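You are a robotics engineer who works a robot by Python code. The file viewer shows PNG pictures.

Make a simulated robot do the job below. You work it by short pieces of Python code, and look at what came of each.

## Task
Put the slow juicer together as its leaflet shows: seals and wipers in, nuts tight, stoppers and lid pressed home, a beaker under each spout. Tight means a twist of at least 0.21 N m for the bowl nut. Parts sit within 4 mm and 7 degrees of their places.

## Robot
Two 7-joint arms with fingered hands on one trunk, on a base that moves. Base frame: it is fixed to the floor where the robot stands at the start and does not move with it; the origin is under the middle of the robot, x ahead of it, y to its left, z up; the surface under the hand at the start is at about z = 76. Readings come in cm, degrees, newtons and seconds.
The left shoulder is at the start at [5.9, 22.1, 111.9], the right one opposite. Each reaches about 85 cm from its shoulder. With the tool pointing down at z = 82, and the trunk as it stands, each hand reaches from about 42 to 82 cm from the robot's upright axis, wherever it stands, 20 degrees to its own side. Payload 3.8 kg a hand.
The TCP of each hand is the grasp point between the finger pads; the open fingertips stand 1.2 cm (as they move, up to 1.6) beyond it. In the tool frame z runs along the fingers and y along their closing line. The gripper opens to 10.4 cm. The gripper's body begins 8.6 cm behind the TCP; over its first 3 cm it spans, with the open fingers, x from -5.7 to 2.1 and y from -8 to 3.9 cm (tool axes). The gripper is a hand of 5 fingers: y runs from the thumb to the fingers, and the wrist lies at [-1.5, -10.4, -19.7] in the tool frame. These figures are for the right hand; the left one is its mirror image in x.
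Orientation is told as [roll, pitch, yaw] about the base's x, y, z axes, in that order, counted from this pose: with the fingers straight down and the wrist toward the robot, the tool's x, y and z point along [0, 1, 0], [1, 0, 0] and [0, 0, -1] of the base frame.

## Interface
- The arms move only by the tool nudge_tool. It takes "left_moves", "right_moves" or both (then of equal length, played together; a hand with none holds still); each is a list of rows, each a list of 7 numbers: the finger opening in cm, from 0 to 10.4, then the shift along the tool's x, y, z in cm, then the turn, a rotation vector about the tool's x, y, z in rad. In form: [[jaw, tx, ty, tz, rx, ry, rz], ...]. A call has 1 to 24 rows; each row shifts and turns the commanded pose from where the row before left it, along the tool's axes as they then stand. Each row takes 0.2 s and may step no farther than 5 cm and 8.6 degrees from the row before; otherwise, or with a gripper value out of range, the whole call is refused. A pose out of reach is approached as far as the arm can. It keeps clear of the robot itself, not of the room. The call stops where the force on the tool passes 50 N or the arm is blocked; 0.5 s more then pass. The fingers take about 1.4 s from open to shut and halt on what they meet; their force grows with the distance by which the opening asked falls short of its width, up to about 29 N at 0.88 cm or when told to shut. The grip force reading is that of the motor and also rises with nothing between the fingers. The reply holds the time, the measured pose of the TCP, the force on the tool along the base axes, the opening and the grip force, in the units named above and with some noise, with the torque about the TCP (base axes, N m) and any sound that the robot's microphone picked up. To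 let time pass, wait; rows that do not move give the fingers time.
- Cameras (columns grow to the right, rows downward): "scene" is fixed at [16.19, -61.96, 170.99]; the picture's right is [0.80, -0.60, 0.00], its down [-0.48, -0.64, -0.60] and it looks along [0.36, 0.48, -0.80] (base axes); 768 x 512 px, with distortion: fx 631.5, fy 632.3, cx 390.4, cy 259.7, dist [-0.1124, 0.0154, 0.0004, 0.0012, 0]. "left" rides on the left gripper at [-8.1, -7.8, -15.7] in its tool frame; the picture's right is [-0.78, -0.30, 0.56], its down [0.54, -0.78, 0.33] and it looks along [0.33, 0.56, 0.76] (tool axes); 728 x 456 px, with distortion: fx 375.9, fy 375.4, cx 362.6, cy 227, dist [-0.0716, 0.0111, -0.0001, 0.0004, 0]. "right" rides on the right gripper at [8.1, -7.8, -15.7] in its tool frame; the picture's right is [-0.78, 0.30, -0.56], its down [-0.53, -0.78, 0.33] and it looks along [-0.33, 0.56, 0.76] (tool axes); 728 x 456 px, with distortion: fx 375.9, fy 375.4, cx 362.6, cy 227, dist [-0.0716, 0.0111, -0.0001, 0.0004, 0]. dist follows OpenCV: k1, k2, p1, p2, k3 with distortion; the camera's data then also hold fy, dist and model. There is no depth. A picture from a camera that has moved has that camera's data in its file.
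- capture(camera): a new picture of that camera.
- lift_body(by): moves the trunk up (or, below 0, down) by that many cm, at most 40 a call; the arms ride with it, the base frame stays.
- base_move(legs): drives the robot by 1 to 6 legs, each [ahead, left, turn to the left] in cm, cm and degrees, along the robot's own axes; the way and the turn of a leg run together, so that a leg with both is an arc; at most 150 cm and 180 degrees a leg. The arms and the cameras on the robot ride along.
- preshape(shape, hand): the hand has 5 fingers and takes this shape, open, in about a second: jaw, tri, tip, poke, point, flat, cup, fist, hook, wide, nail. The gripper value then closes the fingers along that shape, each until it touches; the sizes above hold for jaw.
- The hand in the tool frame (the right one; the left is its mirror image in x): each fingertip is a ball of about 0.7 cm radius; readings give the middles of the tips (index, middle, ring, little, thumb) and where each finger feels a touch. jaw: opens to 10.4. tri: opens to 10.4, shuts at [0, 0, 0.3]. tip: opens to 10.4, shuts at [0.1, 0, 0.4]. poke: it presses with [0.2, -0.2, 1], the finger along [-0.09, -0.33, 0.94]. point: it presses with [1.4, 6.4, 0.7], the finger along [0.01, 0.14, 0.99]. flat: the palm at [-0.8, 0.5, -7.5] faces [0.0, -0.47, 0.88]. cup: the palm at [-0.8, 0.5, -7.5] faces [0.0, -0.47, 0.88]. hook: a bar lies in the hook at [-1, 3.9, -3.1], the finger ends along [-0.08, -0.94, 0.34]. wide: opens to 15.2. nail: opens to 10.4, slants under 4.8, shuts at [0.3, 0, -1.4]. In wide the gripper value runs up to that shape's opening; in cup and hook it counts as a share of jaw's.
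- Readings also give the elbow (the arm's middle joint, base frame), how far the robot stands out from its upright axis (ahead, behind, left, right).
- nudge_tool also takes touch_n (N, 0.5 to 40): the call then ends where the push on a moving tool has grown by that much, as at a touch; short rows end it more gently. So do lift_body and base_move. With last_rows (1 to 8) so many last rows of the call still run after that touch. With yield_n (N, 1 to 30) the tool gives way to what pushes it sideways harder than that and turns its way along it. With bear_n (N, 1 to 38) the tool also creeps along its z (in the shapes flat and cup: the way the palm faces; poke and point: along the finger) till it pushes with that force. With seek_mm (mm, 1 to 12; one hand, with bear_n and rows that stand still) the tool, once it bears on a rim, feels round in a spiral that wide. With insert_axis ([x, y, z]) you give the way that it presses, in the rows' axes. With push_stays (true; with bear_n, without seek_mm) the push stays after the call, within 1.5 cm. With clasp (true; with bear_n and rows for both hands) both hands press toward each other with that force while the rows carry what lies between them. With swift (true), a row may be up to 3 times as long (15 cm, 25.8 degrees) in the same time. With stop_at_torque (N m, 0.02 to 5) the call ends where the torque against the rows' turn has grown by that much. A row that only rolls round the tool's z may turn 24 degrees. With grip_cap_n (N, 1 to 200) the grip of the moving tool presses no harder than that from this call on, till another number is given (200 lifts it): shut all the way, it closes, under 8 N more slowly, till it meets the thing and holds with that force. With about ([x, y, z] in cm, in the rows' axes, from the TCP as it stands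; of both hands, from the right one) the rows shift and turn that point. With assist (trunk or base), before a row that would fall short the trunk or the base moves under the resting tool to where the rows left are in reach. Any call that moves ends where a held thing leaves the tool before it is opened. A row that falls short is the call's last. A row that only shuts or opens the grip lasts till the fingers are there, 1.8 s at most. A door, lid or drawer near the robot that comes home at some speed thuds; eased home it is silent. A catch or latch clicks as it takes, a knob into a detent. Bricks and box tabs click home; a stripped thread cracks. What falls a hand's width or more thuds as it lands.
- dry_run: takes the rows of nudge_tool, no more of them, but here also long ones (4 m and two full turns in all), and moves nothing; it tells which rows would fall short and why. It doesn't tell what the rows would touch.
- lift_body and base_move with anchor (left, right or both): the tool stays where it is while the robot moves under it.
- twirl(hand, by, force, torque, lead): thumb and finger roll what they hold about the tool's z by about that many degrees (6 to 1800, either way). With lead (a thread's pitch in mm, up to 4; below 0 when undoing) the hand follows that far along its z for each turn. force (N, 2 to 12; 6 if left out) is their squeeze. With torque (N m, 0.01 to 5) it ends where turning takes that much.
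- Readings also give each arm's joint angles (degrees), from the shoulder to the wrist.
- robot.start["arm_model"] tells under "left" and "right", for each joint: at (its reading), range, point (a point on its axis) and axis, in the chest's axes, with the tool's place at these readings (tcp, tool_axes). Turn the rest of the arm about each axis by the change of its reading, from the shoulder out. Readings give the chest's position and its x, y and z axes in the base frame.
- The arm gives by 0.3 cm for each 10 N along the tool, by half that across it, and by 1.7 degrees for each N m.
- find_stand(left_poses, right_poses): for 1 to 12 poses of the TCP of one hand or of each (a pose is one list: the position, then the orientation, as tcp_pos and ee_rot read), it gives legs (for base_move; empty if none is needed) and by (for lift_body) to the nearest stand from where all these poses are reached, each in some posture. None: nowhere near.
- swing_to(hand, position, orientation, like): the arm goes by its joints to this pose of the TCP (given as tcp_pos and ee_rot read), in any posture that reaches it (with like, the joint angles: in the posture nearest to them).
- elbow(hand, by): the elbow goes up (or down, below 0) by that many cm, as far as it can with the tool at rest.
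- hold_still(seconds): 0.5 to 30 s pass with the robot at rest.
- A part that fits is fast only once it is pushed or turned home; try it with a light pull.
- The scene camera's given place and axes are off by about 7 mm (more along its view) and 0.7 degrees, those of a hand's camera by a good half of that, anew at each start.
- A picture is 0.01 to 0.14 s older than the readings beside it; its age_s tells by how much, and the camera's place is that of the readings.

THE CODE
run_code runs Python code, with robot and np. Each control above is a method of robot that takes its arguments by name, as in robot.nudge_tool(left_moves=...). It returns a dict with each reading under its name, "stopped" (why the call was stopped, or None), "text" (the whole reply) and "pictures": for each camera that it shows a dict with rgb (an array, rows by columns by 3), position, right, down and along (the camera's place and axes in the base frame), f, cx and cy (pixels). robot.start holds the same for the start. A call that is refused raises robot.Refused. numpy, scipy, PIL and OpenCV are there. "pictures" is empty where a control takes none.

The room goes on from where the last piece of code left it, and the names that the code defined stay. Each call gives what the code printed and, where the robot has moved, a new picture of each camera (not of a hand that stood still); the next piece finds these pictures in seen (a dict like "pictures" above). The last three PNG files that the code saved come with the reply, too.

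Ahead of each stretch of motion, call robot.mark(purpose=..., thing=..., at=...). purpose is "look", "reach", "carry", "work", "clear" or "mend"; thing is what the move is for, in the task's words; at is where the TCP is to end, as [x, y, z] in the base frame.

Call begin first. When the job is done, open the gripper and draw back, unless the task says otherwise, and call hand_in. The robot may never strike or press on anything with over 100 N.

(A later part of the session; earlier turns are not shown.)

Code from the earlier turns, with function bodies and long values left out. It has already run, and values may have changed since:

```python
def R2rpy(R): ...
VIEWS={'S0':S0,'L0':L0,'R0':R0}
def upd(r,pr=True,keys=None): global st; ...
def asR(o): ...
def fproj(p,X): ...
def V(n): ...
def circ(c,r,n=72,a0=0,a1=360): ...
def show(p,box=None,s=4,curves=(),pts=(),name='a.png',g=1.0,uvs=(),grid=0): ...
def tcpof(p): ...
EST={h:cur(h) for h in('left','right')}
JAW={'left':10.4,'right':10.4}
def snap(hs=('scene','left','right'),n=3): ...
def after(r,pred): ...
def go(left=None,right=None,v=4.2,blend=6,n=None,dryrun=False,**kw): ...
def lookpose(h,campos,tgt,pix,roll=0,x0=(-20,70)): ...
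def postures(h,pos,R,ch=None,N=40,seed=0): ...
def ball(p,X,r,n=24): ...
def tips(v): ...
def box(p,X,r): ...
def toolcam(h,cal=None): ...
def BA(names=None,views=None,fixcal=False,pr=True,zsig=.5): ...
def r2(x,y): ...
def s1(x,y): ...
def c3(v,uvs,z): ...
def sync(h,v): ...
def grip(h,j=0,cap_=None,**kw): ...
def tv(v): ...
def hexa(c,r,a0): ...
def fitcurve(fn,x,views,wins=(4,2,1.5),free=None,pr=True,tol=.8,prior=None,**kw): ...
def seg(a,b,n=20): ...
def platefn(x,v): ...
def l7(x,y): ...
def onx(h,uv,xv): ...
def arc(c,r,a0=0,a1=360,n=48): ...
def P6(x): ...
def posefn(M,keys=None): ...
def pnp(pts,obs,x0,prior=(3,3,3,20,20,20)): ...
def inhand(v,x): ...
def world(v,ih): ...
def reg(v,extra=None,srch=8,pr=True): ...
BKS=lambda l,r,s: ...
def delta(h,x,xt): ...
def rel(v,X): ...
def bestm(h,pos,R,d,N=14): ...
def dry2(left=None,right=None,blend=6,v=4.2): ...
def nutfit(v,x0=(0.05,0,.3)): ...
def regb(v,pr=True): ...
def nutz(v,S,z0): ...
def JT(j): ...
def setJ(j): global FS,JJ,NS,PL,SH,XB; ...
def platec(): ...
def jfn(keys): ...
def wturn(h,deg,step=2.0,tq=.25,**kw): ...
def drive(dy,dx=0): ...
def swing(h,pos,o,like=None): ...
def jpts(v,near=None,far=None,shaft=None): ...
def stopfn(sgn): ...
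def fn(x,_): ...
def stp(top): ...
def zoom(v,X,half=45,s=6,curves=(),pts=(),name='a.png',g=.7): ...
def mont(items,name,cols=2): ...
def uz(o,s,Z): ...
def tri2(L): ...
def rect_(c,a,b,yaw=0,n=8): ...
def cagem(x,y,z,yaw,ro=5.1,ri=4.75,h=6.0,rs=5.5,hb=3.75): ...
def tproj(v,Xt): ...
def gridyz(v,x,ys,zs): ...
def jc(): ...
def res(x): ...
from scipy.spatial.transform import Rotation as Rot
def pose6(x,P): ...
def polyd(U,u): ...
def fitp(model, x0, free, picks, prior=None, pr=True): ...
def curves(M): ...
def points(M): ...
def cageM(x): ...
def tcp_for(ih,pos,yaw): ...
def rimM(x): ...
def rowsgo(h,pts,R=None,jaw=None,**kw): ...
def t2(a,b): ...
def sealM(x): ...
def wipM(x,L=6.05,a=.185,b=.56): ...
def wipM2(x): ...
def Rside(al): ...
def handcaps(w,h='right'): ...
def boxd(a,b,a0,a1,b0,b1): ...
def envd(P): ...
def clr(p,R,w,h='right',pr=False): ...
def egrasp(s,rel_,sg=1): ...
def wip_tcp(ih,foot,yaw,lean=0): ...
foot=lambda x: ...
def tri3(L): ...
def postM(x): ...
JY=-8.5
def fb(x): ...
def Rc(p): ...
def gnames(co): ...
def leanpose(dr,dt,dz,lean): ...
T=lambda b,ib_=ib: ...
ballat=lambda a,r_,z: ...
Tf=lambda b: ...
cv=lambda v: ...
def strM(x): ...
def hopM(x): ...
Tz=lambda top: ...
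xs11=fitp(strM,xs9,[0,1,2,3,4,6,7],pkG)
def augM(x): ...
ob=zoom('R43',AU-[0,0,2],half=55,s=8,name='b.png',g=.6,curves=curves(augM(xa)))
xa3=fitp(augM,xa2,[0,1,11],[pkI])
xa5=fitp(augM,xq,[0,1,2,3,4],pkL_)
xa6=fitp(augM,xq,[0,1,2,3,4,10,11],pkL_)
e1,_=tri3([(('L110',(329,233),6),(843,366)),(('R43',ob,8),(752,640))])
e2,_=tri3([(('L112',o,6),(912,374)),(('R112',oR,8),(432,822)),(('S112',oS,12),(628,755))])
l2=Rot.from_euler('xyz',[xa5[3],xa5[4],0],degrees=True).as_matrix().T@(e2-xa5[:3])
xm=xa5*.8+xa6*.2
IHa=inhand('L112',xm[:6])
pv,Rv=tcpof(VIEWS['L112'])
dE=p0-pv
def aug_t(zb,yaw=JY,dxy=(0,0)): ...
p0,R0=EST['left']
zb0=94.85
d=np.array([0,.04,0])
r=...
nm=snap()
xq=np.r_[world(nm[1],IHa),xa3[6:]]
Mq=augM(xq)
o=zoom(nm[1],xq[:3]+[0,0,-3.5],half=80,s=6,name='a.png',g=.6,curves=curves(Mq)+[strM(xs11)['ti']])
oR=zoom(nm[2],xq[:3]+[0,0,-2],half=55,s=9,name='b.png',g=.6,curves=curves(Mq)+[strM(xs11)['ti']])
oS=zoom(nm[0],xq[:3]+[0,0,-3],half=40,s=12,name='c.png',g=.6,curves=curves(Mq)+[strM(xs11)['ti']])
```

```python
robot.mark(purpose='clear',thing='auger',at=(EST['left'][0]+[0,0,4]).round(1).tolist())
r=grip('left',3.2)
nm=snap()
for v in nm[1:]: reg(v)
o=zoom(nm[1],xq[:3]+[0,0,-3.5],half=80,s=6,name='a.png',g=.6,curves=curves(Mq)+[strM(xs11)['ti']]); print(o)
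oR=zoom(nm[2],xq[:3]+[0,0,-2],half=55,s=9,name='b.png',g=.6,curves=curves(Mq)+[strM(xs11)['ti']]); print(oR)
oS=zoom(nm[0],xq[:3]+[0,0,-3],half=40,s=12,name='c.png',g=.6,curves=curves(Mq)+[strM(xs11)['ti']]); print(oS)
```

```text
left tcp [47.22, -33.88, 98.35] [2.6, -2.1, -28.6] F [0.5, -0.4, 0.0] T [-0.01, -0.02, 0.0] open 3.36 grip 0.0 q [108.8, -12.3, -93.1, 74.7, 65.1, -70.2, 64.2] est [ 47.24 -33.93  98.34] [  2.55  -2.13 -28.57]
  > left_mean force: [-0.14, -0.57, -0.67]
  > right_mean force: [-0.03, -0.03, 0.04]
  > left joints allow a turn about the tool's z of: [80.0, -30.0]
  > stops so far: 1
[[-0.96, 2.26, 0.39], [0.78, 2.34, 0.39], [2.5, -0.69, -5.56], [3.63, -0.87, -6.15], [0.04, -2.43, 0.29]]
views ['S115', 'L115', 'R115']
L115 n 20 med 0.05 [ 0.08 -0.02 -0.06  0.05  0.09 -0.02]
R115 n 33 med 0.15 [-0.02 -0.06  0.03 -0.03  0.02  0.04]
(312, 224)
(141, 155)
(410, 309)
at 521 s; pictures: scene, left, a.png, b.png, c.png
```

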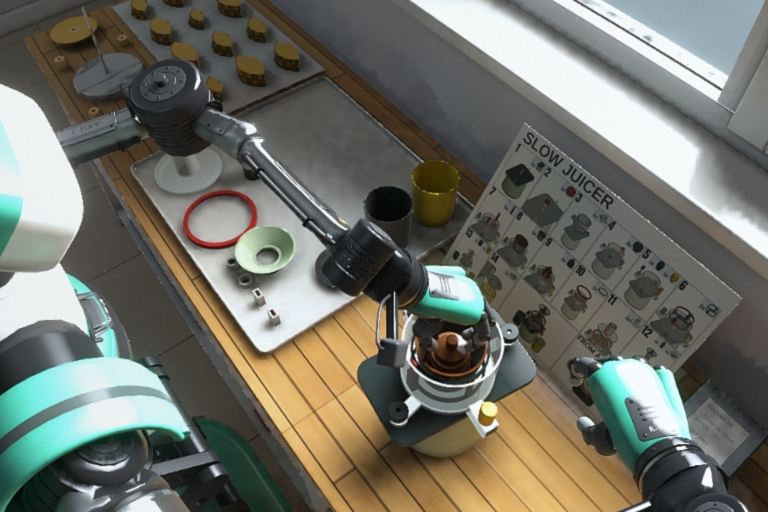

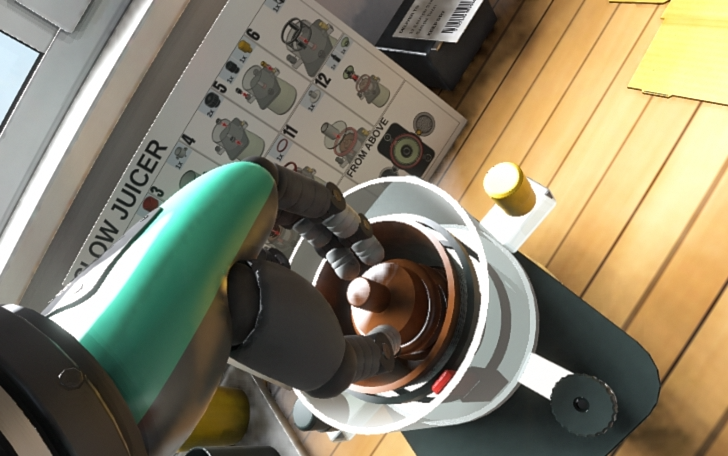

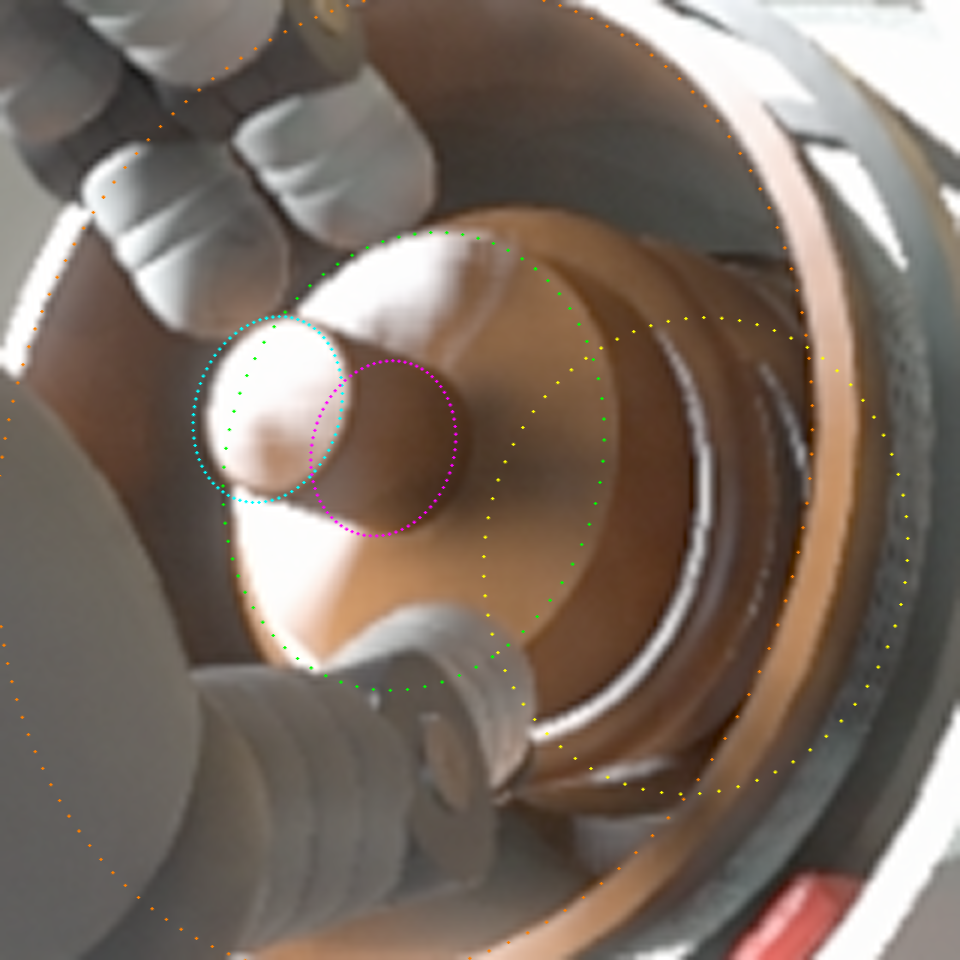

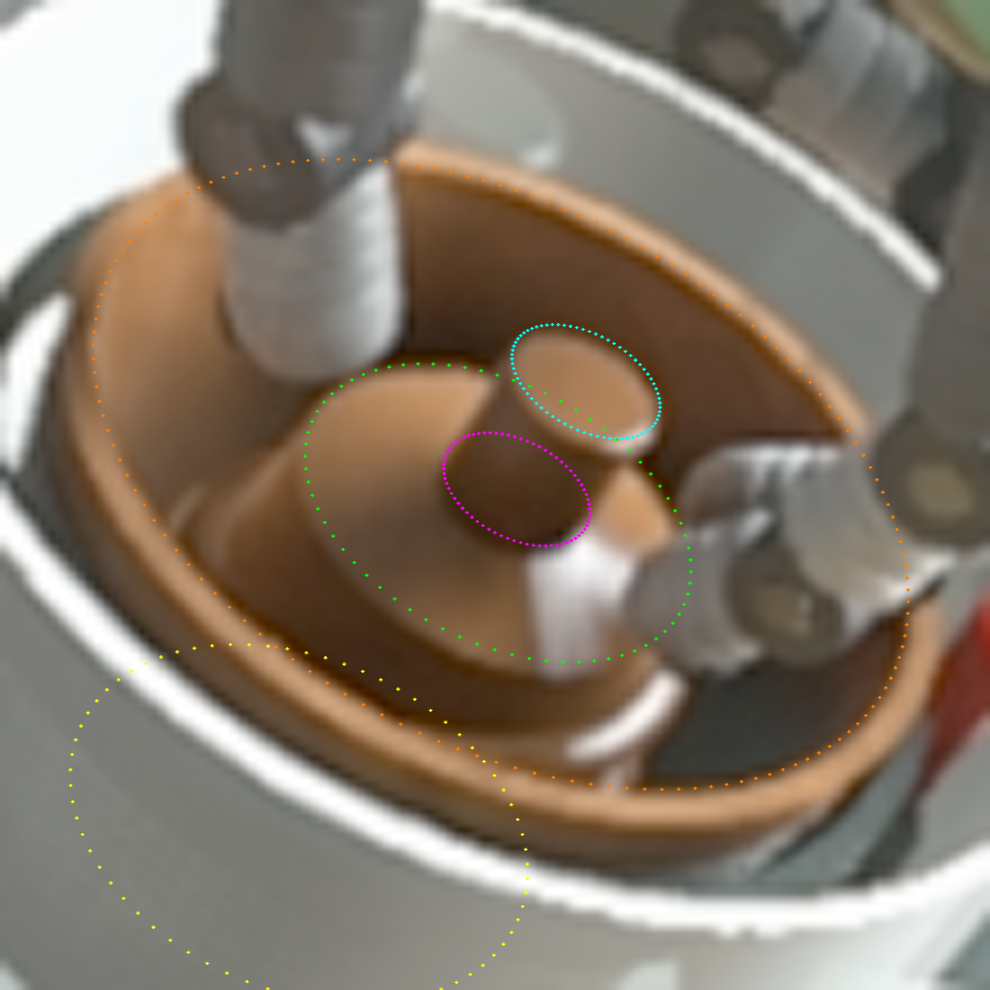

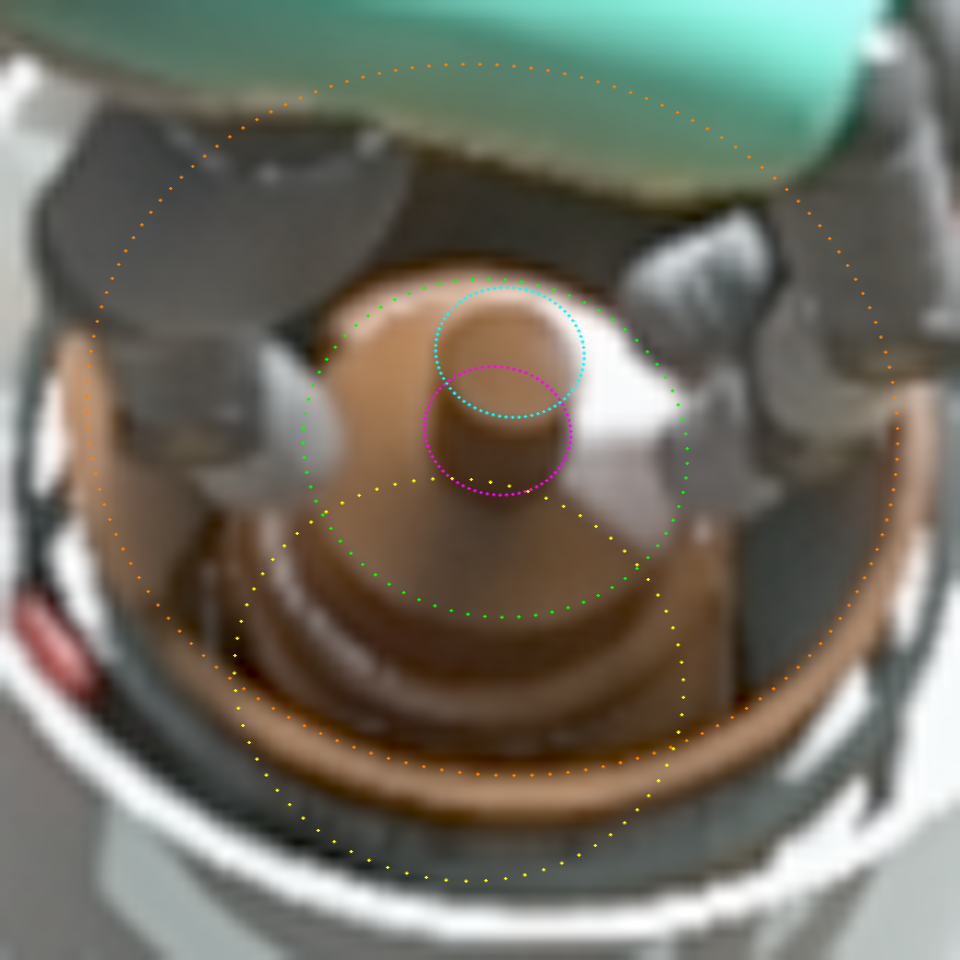

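```python
pkM=[('L115',o,6,dict(kt=[(203,410),(230,345),(285,314),(255,500)],kb=[(472,440),(440,515),(440,370)],sh=[(619,440),(600,550),(545,630),(580,310),(500,243),(400,236),(232,510),(262,640)])),
      ('R115',oR,9,dict(kt=[(560,328),(625,355),(660,420),(512,355)],sh=[(300,460),(340,380),(420,367),(340,570),(440,645),(560,680)])),
      ('S115',oS,12,dict(kt=[(435,360),(505,298),(580,370)]))]
xa7=fitp(augM,xq,[0,1,2,3,4],pkM,prior={3:(0,2),4:(0,2)}); print(pose6(xa7,[0,0,-7.47]))
def seenby(X,k=14,m=20):
    c=[]
    for v in VIEWS:
        if v[0]=='S': continue
        q=V(v); u=fproj(q,np.array([X],float))[0]; dd=np.array(X)-np.array(q['position']); h_,w_=q['rgb'].shape[:2]
        if m<u[0]<w_-m and m<u[1]<h_-m and dd@np.array(q['along'])>0: c.append((round(float(np.linalg.norm(dd)),1),v,int(u[0]),int(u[1]),int(np.degrees(np.arcsin(-dd[2]/np.linalg.norm(dd))))))
    return sorted(c)[:k]
print(seenby([38.57,22,77])); print(seenby([39,38.5,78])); print(seenby([50.3,29.3,82]))
```

```text
fit [ 47.49 -33.93  98.86   1.3   -0.33  -8.49   0.8    1.71   2.05   2.1    7.5    2.59] rms 0.77 max 2.78
[ 47.56 -33.77  91.39]
[(18.4, 'R41', 76, 265, 75), (18.4, 'R42', 79, 272, 76), (20.2, 'L3', 375, 297, 55), (24.5, 'R40', 91, 301, 79), (25.4, 'L2', 422, 317, 63), (37.3, 'L82', 198, 385, 34), (39.2, 'L81', 217, 385, 36), (39.3, 'L83', 234, 388, 38), (41.7, 'L65', 170, 404, 30), (42.8, 'L64', 186, 409, 32), (44.7, 'L26', 652, 401, 87), (44.8, 'L19', 652, 400, 87), (50.3, 'R31', 43, 148, 60), (75.5, 'R78', 409, 88, 28)]
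[(52.4, 'L81', 114, 435, 25), (59.1, 'R31', 71, 24, 46), (89.6, 'R79', 409, 45, 23), (89.7, 'R78', 412, 43, 23), (89.9, 'R77', 414, 51, 24), (90.9, 'R76', 411, 62, 25), (91.2, 'R69', 106, 429, 23), (94.1, 'R68', 112, 424, 23), (103.3, 'R70', 113, 426, 23), (103.3, 'R71', 114, 425, 23), (108.4, 'R101', 94, 20, 23), (108.4, 'R108', 94, 20, 23), (108.4, 'R109', 94, 20, 23), (108.4, 'R112', 94, 20, 23)]
[(14.7, 'L16', 451, 182, 55), (19.7, 'L15', 500, 222, 64), (27.5, 'L3', 155, 279, 25), (30.6, 'L2', 228, 299, 35), (41.3, 'L26', 505, 316, 73), (41.4, 'L19', 505, 315, 73), (43.7, 'L0', 392, 419, 60), (45.6, 'L82', 105, 293, 20), (46.8, 'L83', 140, 302, 24), (47.0, 'L81', 126, 298, 23), (50.0, 'L65', 87, 316, 18), (50.1, 'R31', 174, 90, 50), (50.7, 'L64', 104, 322, 21), (78.9, 'R79', 462, 30, 23)]
at 521 s; pictures: none, as the robot has not moved
```

```python
p0,R0=EST['left']
Rq=asR((0,0,-28.5)); c0=np.array([47.45,-33.88,0])
robot.mark(purpose='work',thing='auger',at=[47.45,-33.9,97.8])
r=rowsgo('left',[(c0+[0,0,98.4],Rq,2.2)]+[(c0+[0,0,z],Rq,2.2) for z in (98.2,98.0,97.85,97.7,97.55,97.4,97.25)],touch_n=7)
print(r['left_fingertips'])
nm=snap()
for v in nm[1:]: reg(v)
Mq=augM(xa7)
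o=zoom(nm[1],xq[:3]+[0,0,-2],half=60,s=7,name='a.png',g=.6,curves=curves(Mq)); print(o)
oR=zoom(nm[2],xq[:3]+[0,0,-2],half=45,s=9,name='b.png',g=.6,curves=curves(Mq)); print(oR)
```

```text
left tcp [47.32, -33.84, 98.12] [-0.1, 0.1, -28.6] F [-0.2, -0.5, 2.5] T [-0.05, -0.02, 0.01] open 2.19 grip 0.1 q [107.2, -11.6, -91.7, 73.3, 67.0, -69.6, 62.3] est [ 47.33 -33.77  98.16] [ -0.07   0.09 -28.54]
  > left_touch: [[-0.88, 1.93, 1.08], -, -, -, -]
  > left joints allow a turn about the tool's z of: [80.0, -30.0]
  > stops so far: 1
  > stopped in row 7 (left hand): the force on the tool changed by as much as was asked; the commanded pose now lies on the row's line, as far along as the tool got
[[-0.87, 1.9, 0.48], [0.88, 1.81, 0.39], [2.51, -0.72, -5.47], [3.63, -0.87, -6.15], [-0.09, -1.92, 0.26]]
views ['S116', 'L116', 'R116']
L116 n 24 med 0.07 [ 0.12 -0.07  0.07  0.03  0.17  0.07]
R116 n 32 med 0.13 [-0.03 -0.05  0.04 -0.03  0.01  0.04]
(316, 236)
(151, 165)
at 522 s; pictures: scene, left, a.png, b.png
```

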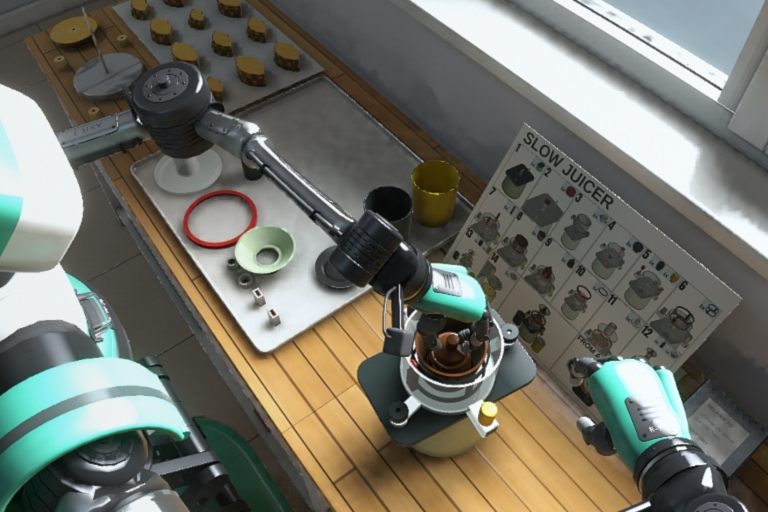

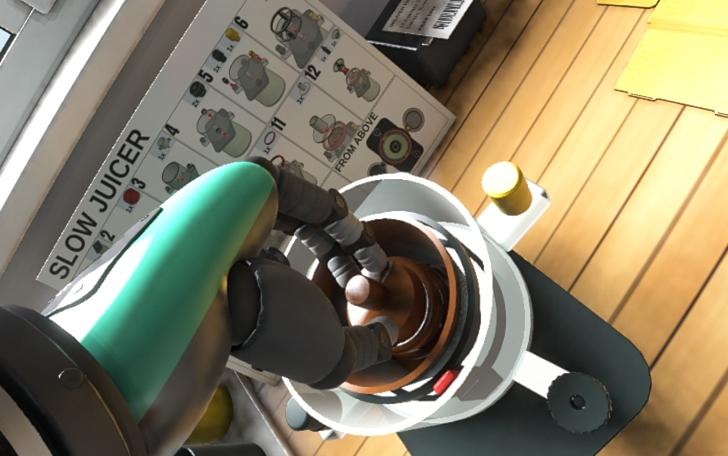

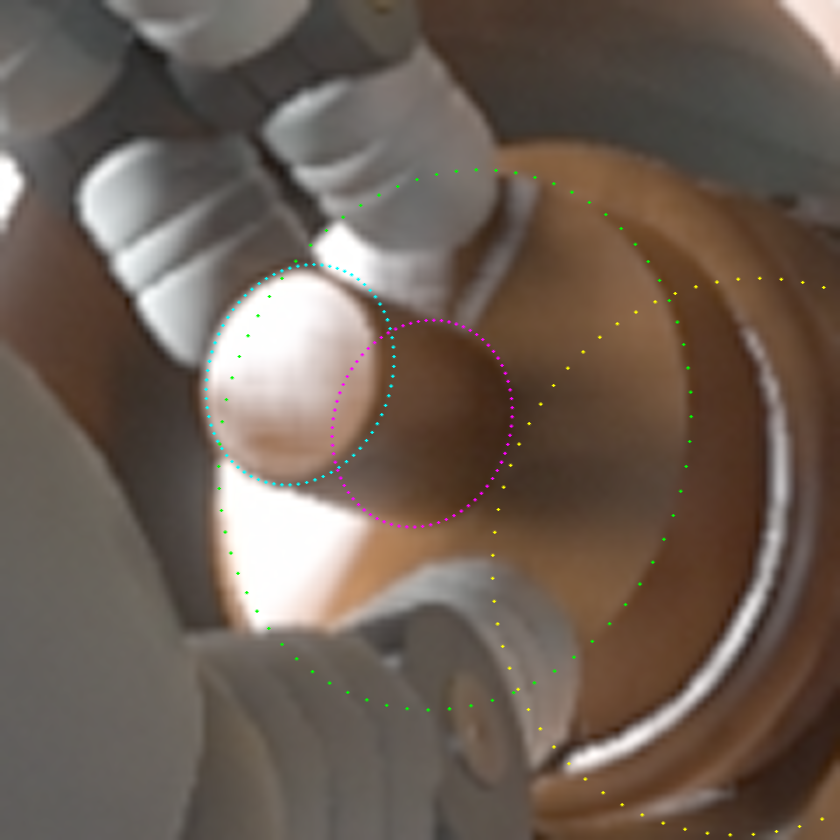

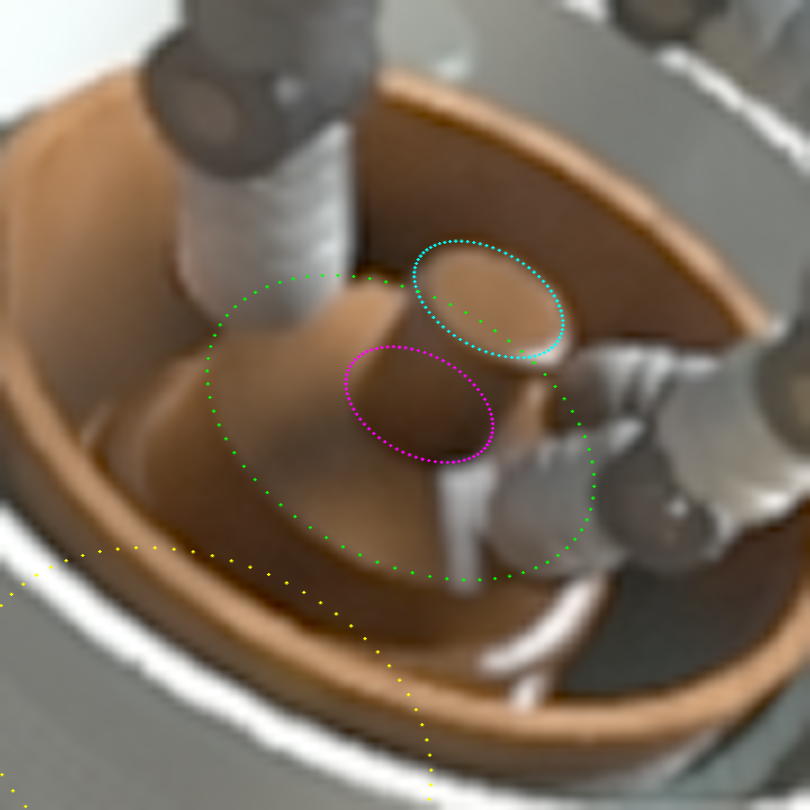

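```python
show(V('L3'),s=2,name='a.png',g=.7)
show(V('R41'),box=(0,100,364,456),s=3,name='b.png',g=.7)
show(V('L15'),s=2,name='c.png',g=.7)
```

```text
at 522 s; pictures: a.png, b.png, c.png
```

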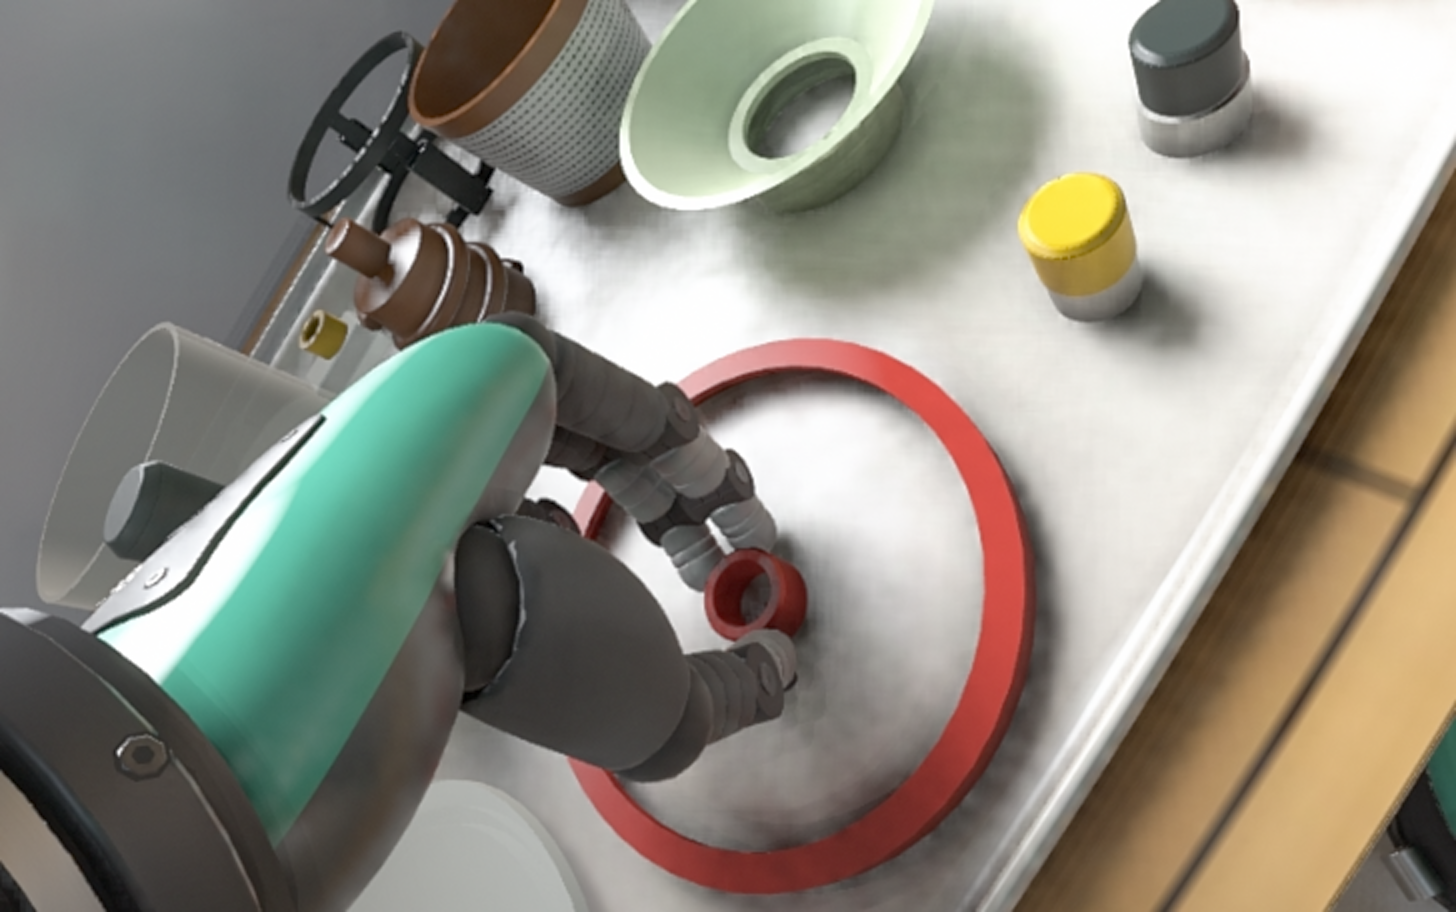

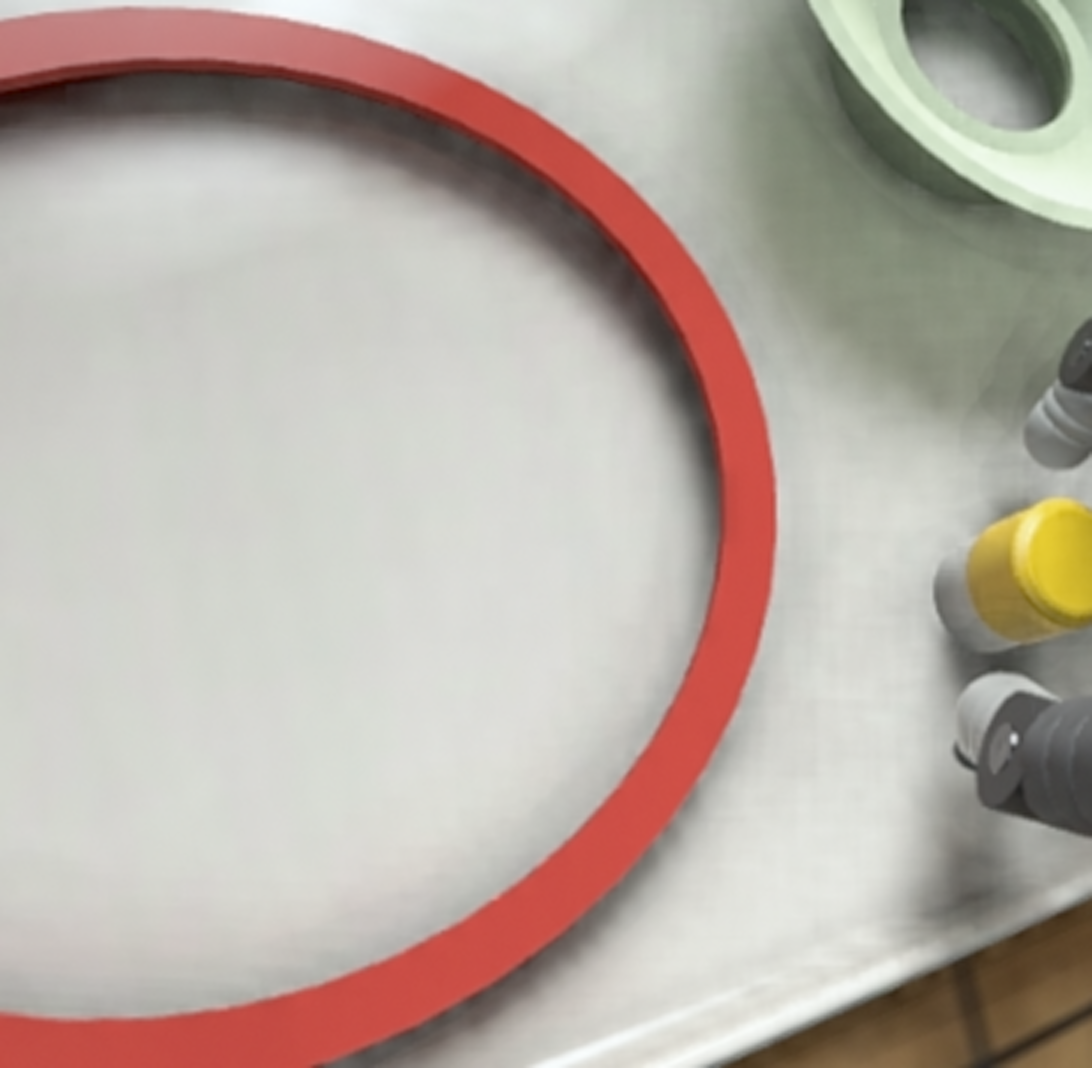

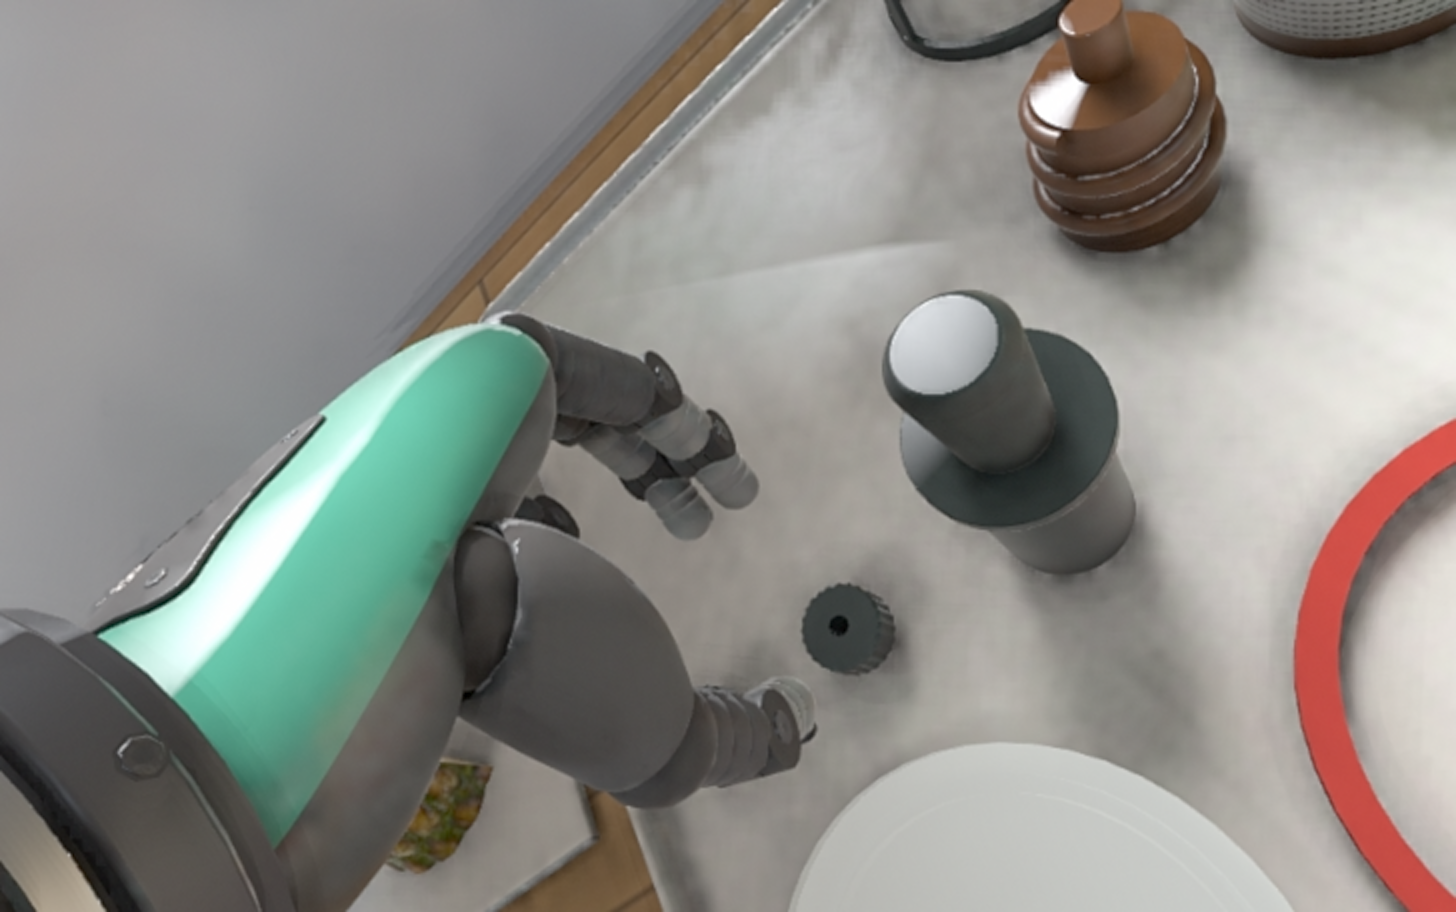

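```python
def ringM(x):
    ro,ri,h=x[6:9]; z=lambda k:np.array([0,0,k])
    M=dict(to=circ(z(0),ro,n=181),ti=circ(z(0),ri,n=181),bo=circ(z(-h),ro,n=181))
    return {k:pose6(x,m) for k,m in M.items()}
pkR=[('L3',(0,0),2,dict(to=[(810,338),(700,372),(900,362),(980,430),(1020,530),(750,893),(650,868),(585,800)],ti=[(810,366),(720,390),(880,388),(950,455),(980,540),(980,630),(950,720),(890,795),(820,840),(750,853),(670,830),(615,775)],bo=[(1035,600),(1020,690),(985,770)])),
     ('R41',(0,100),3,dict(to=[(150,8),(350,35),(520,110),(660,230),(750,370),(776,520),(755,660),(690,800),(570,920),(400,1030)],ti=[(170,58),(350,80),(500,145),(620,240),(700,370),(722,500),(705,640),(640,765),(530,870),(380,965),(200,1012),(80,1020)])),
     ('L15',(0,0),2,dict(to=[(1295,670),(1330,530),(1420,437),(1330,815)],ti=[(1338,670),(1368,545),(1440,470),(1370,815)]))]
xr=fitp(ringM,[38.57,22,77.4,0,0,0,7.2,6.35,1.0],[0,1,2,6,7,8],pkR)
zoom('L3',xr[:3],half=160,s=3,name='a.png',g=.7,curves=curves(ringM(xr)))
zoom('S116',xr[:3]+[0,6,0],half=75,s=7,name='b.png',g=.7,curves=curves(ringM(xr)))
RG=xr[:3]
for yw in (-20,-41.5,-60):
    print(yw); dry2(left=[(EST['left'][0]+[0,0,6],-28.5,3),(np.r_[42,5,100],yw,3),(RG+[0,0,8],yw,10.4),(RG+[0,0,-1],yw,10.4)],blend=3)
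```

```text
fit [38.58 21.89 77.75  0.    0.    0.    7.1   6.25  0.85] rms 2.18 max 9.63
-20
20 ['every row is in reach']
-41.5
20 ['every row is in reach']
-60
20 ['every row is in reach']
at 522 s; pictures: scene, a.png, b.png
```

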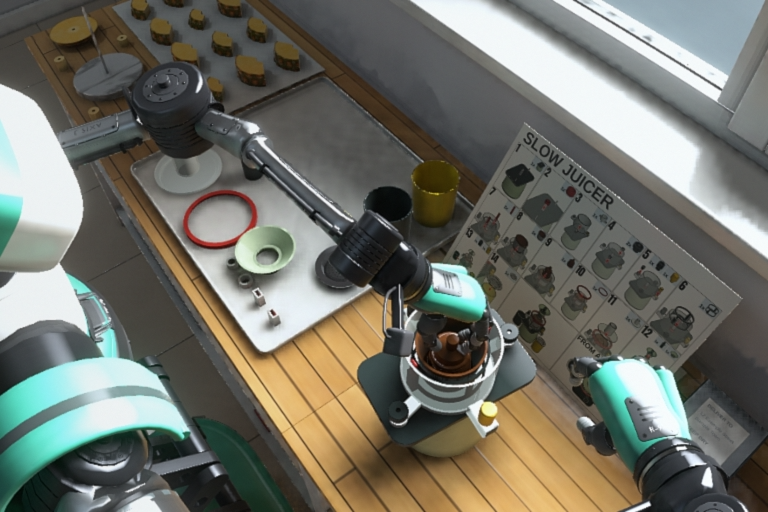

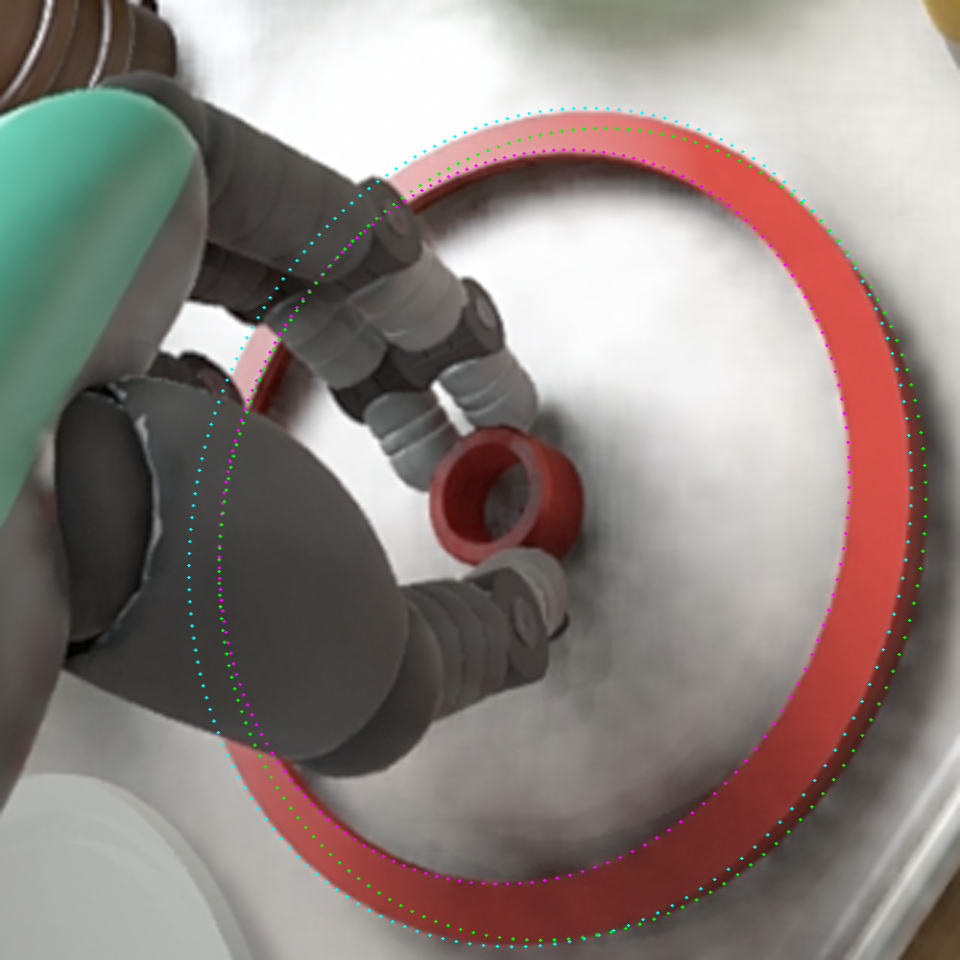

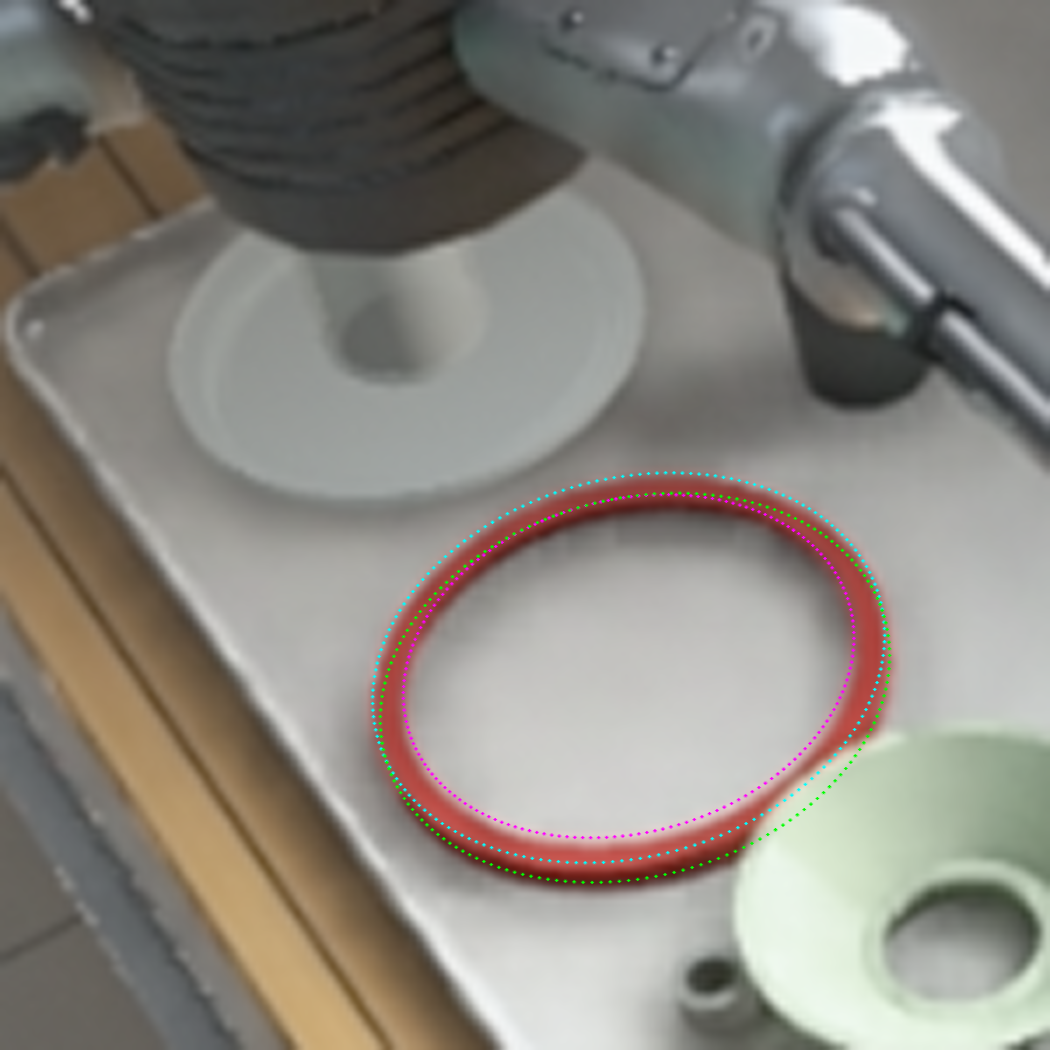

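```python
p0,R0=EST['left']
RG=np.array([38.58,21.92,77.5])
robot.mark(purpose='clear',thing='auger',at=(p0+[0,0,4]).round(1).tolist())
r=rowsgo('left',[(p0+[0,0,.6],R0,3),(p0+[0,0,2],R0,3.4),(p0+[0,.3,3.8],R0,4.5)])
robot.mark(purpose='reach',thing='big ring seal',at=[38.6,21.9,76])
wp=[(p0+[-.5,4,5.5],-30,7),(np.array([42,5,97]),-38,10.4),(RG+[0,0,9],-41.5,10.4),(RG+[0,0,4],-41.5,10.4)]
dry2(left=wp,blend=5)
r=go(left=wp,blend=5)
r=robot.preshape(shape='wide',hand='left'); upd(r,False); JAW['left']=15.2
print(r['left_fingertips'],r['left_opening'])
nm=snap(('scene','left'))
xq=np.r_[RG,0,0,0,7.15,6.3,1.0]
o=zoom(nm[1],RG,half=180,s=3,name='a.png',g=.7,curves=curves(ringM(xq))); print(o)
```

```text
left tcp [47.46, -33.45, 101.87] [-0.1, 0.1, -28.6] F [0.4, -1.4, -0.6] T [0.01, 0.02, 0.0] open 4.33 grip 0.1 q [109.7, -11.2, -88.0, 72.5, 69.3, -72.7, 59.7] est [ 47.37 -33.45 101.92] [ -0.07   0.11 -28.54]
  > left joints allow a turn about the tool's z of: [80.0, -30.0]
  > stops so far: 1
18 ['every row is in reach']
left tcp [38.68, 21.89, 81.55] [-0.1, 0.2, -41.2] F [-1.0, -0.9, -0.8] T [-0.04, 0.01, 0.02] open 9.88 grip 0.1 q [83.1, 97.7, -99.0, 126.1, 88.5, -33.3, -18.4] est [38.59 21.92 81.49] [ -0.03   0.04 -41.38]
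  > left joints allow a turn about the tool's z of: [180.0, -150.0]
  > stops so far: 1
[[-0.64, 8.09, -1.24], [1.07, 8.08, -1.1], [2.74, 7.81, -1.45], [4.68, 7.01, -3.01], [-0.23, -8.31, -1.41]] 15.02
views ['S117', 'L117']
(223, 126)
at 528 s; pictures: scene, left, a.png
```

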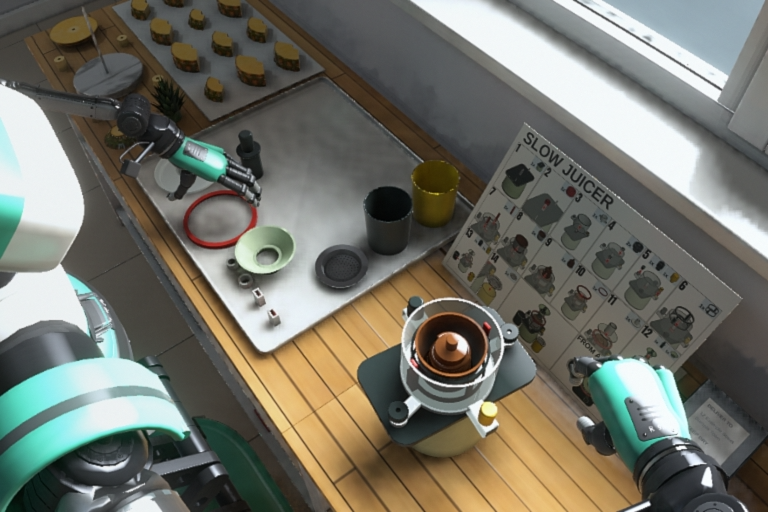

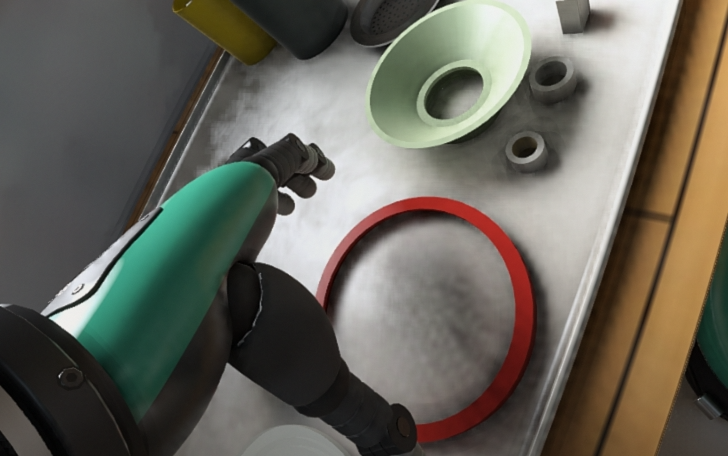

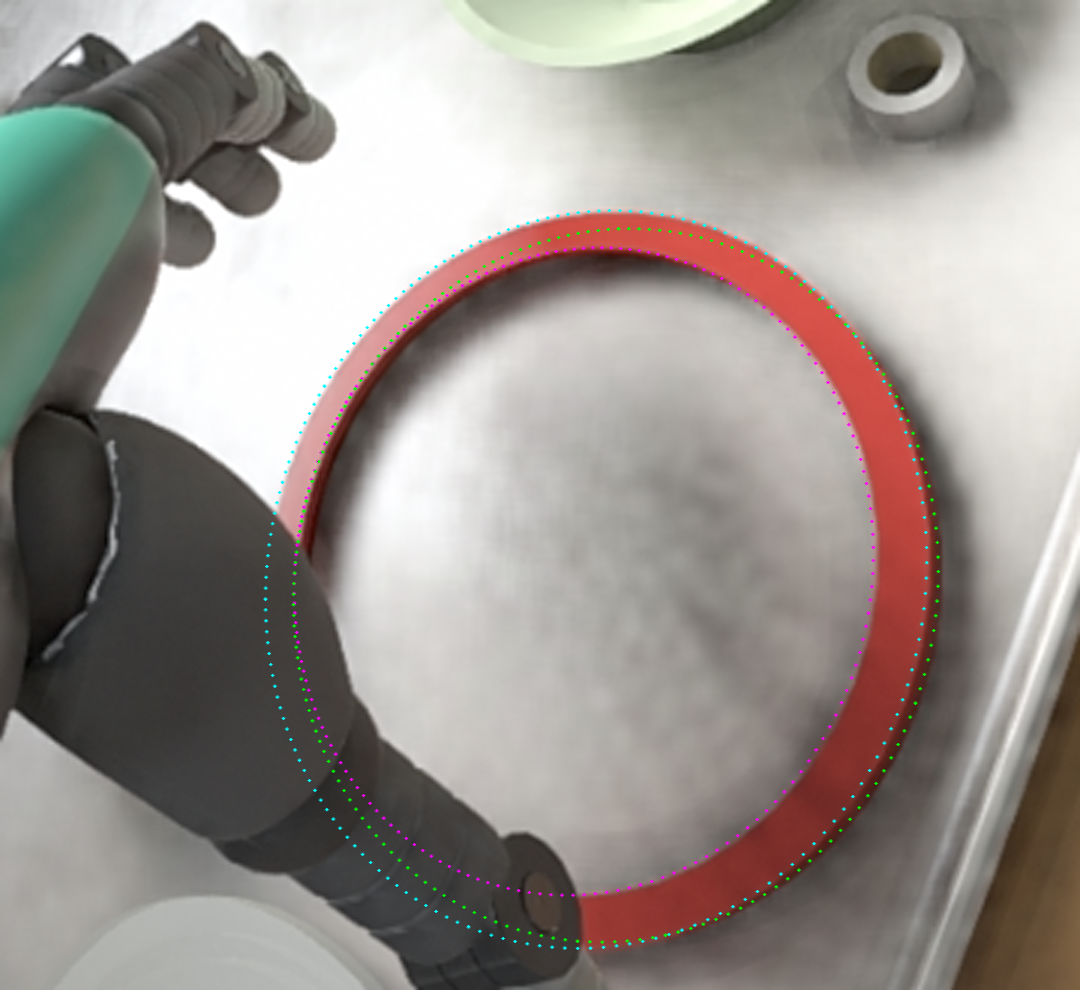

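```python
RG2=rel('L117',RG+[-.03,.03,0])
Rg=asR(-41.5)@Rot.from_euler('x',-1.0,degrees=True).as_matrix()
Tg=RG2-Rg@np.array([.15,-.1,0]); print(Tg)
r=rowsgo('left',[(np.r_[Tg[:2],z],Rg,15.2) for z in (80.3,78.6,77.3,76.7,76.35,76.1,75.9,75.7,75.5)],touch_n=2.5)
print(r['left_fingertips']); p0,R0=EST['left']; print([(p0+R0@np.array(f)).round(2) for f in r['left_fingertips']])
nm=snap(('scene','left'))
o=zoom(nm[1],RG,half=200,s=2.6,name='a.png',g=.7,curves=curves(ringM(xq))); print(o)
oS=zoom(nm[0],RG,half=55,s=9,name='b.png',g=.7)
```

```text
[38.58 21.74 77.57]
left tcp [38.72, 21.8, 76.18] [0.0, -0.7, -41.8] F [-0.7, 0.6, 2.6] T [0.07, 0.09, -0.04] open 15.18 grip 0.1 q [77.7, 92.6, -102.9, 121.0, 85.1, -24.2, -19.1] est [38.71 21.78 76.19] [  0.02  -0.67 -41.75]
  > left_touch: [-, -, -, -, [0.11, -7.18, -1.54]]
  > left joints allow a turn about the tool's z of: [0.0, 0.0]
  > stops so far: 1
  > stopped in row 8 (left hand): the force on the tool changed by as much as was asked; the commanded pose now lies on the row's line, as far along as the tool got
[[-0.57, 8.3, -1.6], [1.17, 8.29, -1.39], [2.78, 8.41, -1.73], [4.52, 7.67, -3.64], [0.06, -8.37, -1.51]]
[array([44.51, 15.84, 77.88]), array([45.66, 17.14, 77.67]), array([46.82, 18.27, 78.02]), array([47.41, 20.07, 79.92]), array([32.49, 27.41, 77.6 ])]
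views ['S118', 'L118']
(153, 93)
at 532 s; pictures: scene, left, a.png, b.png
```

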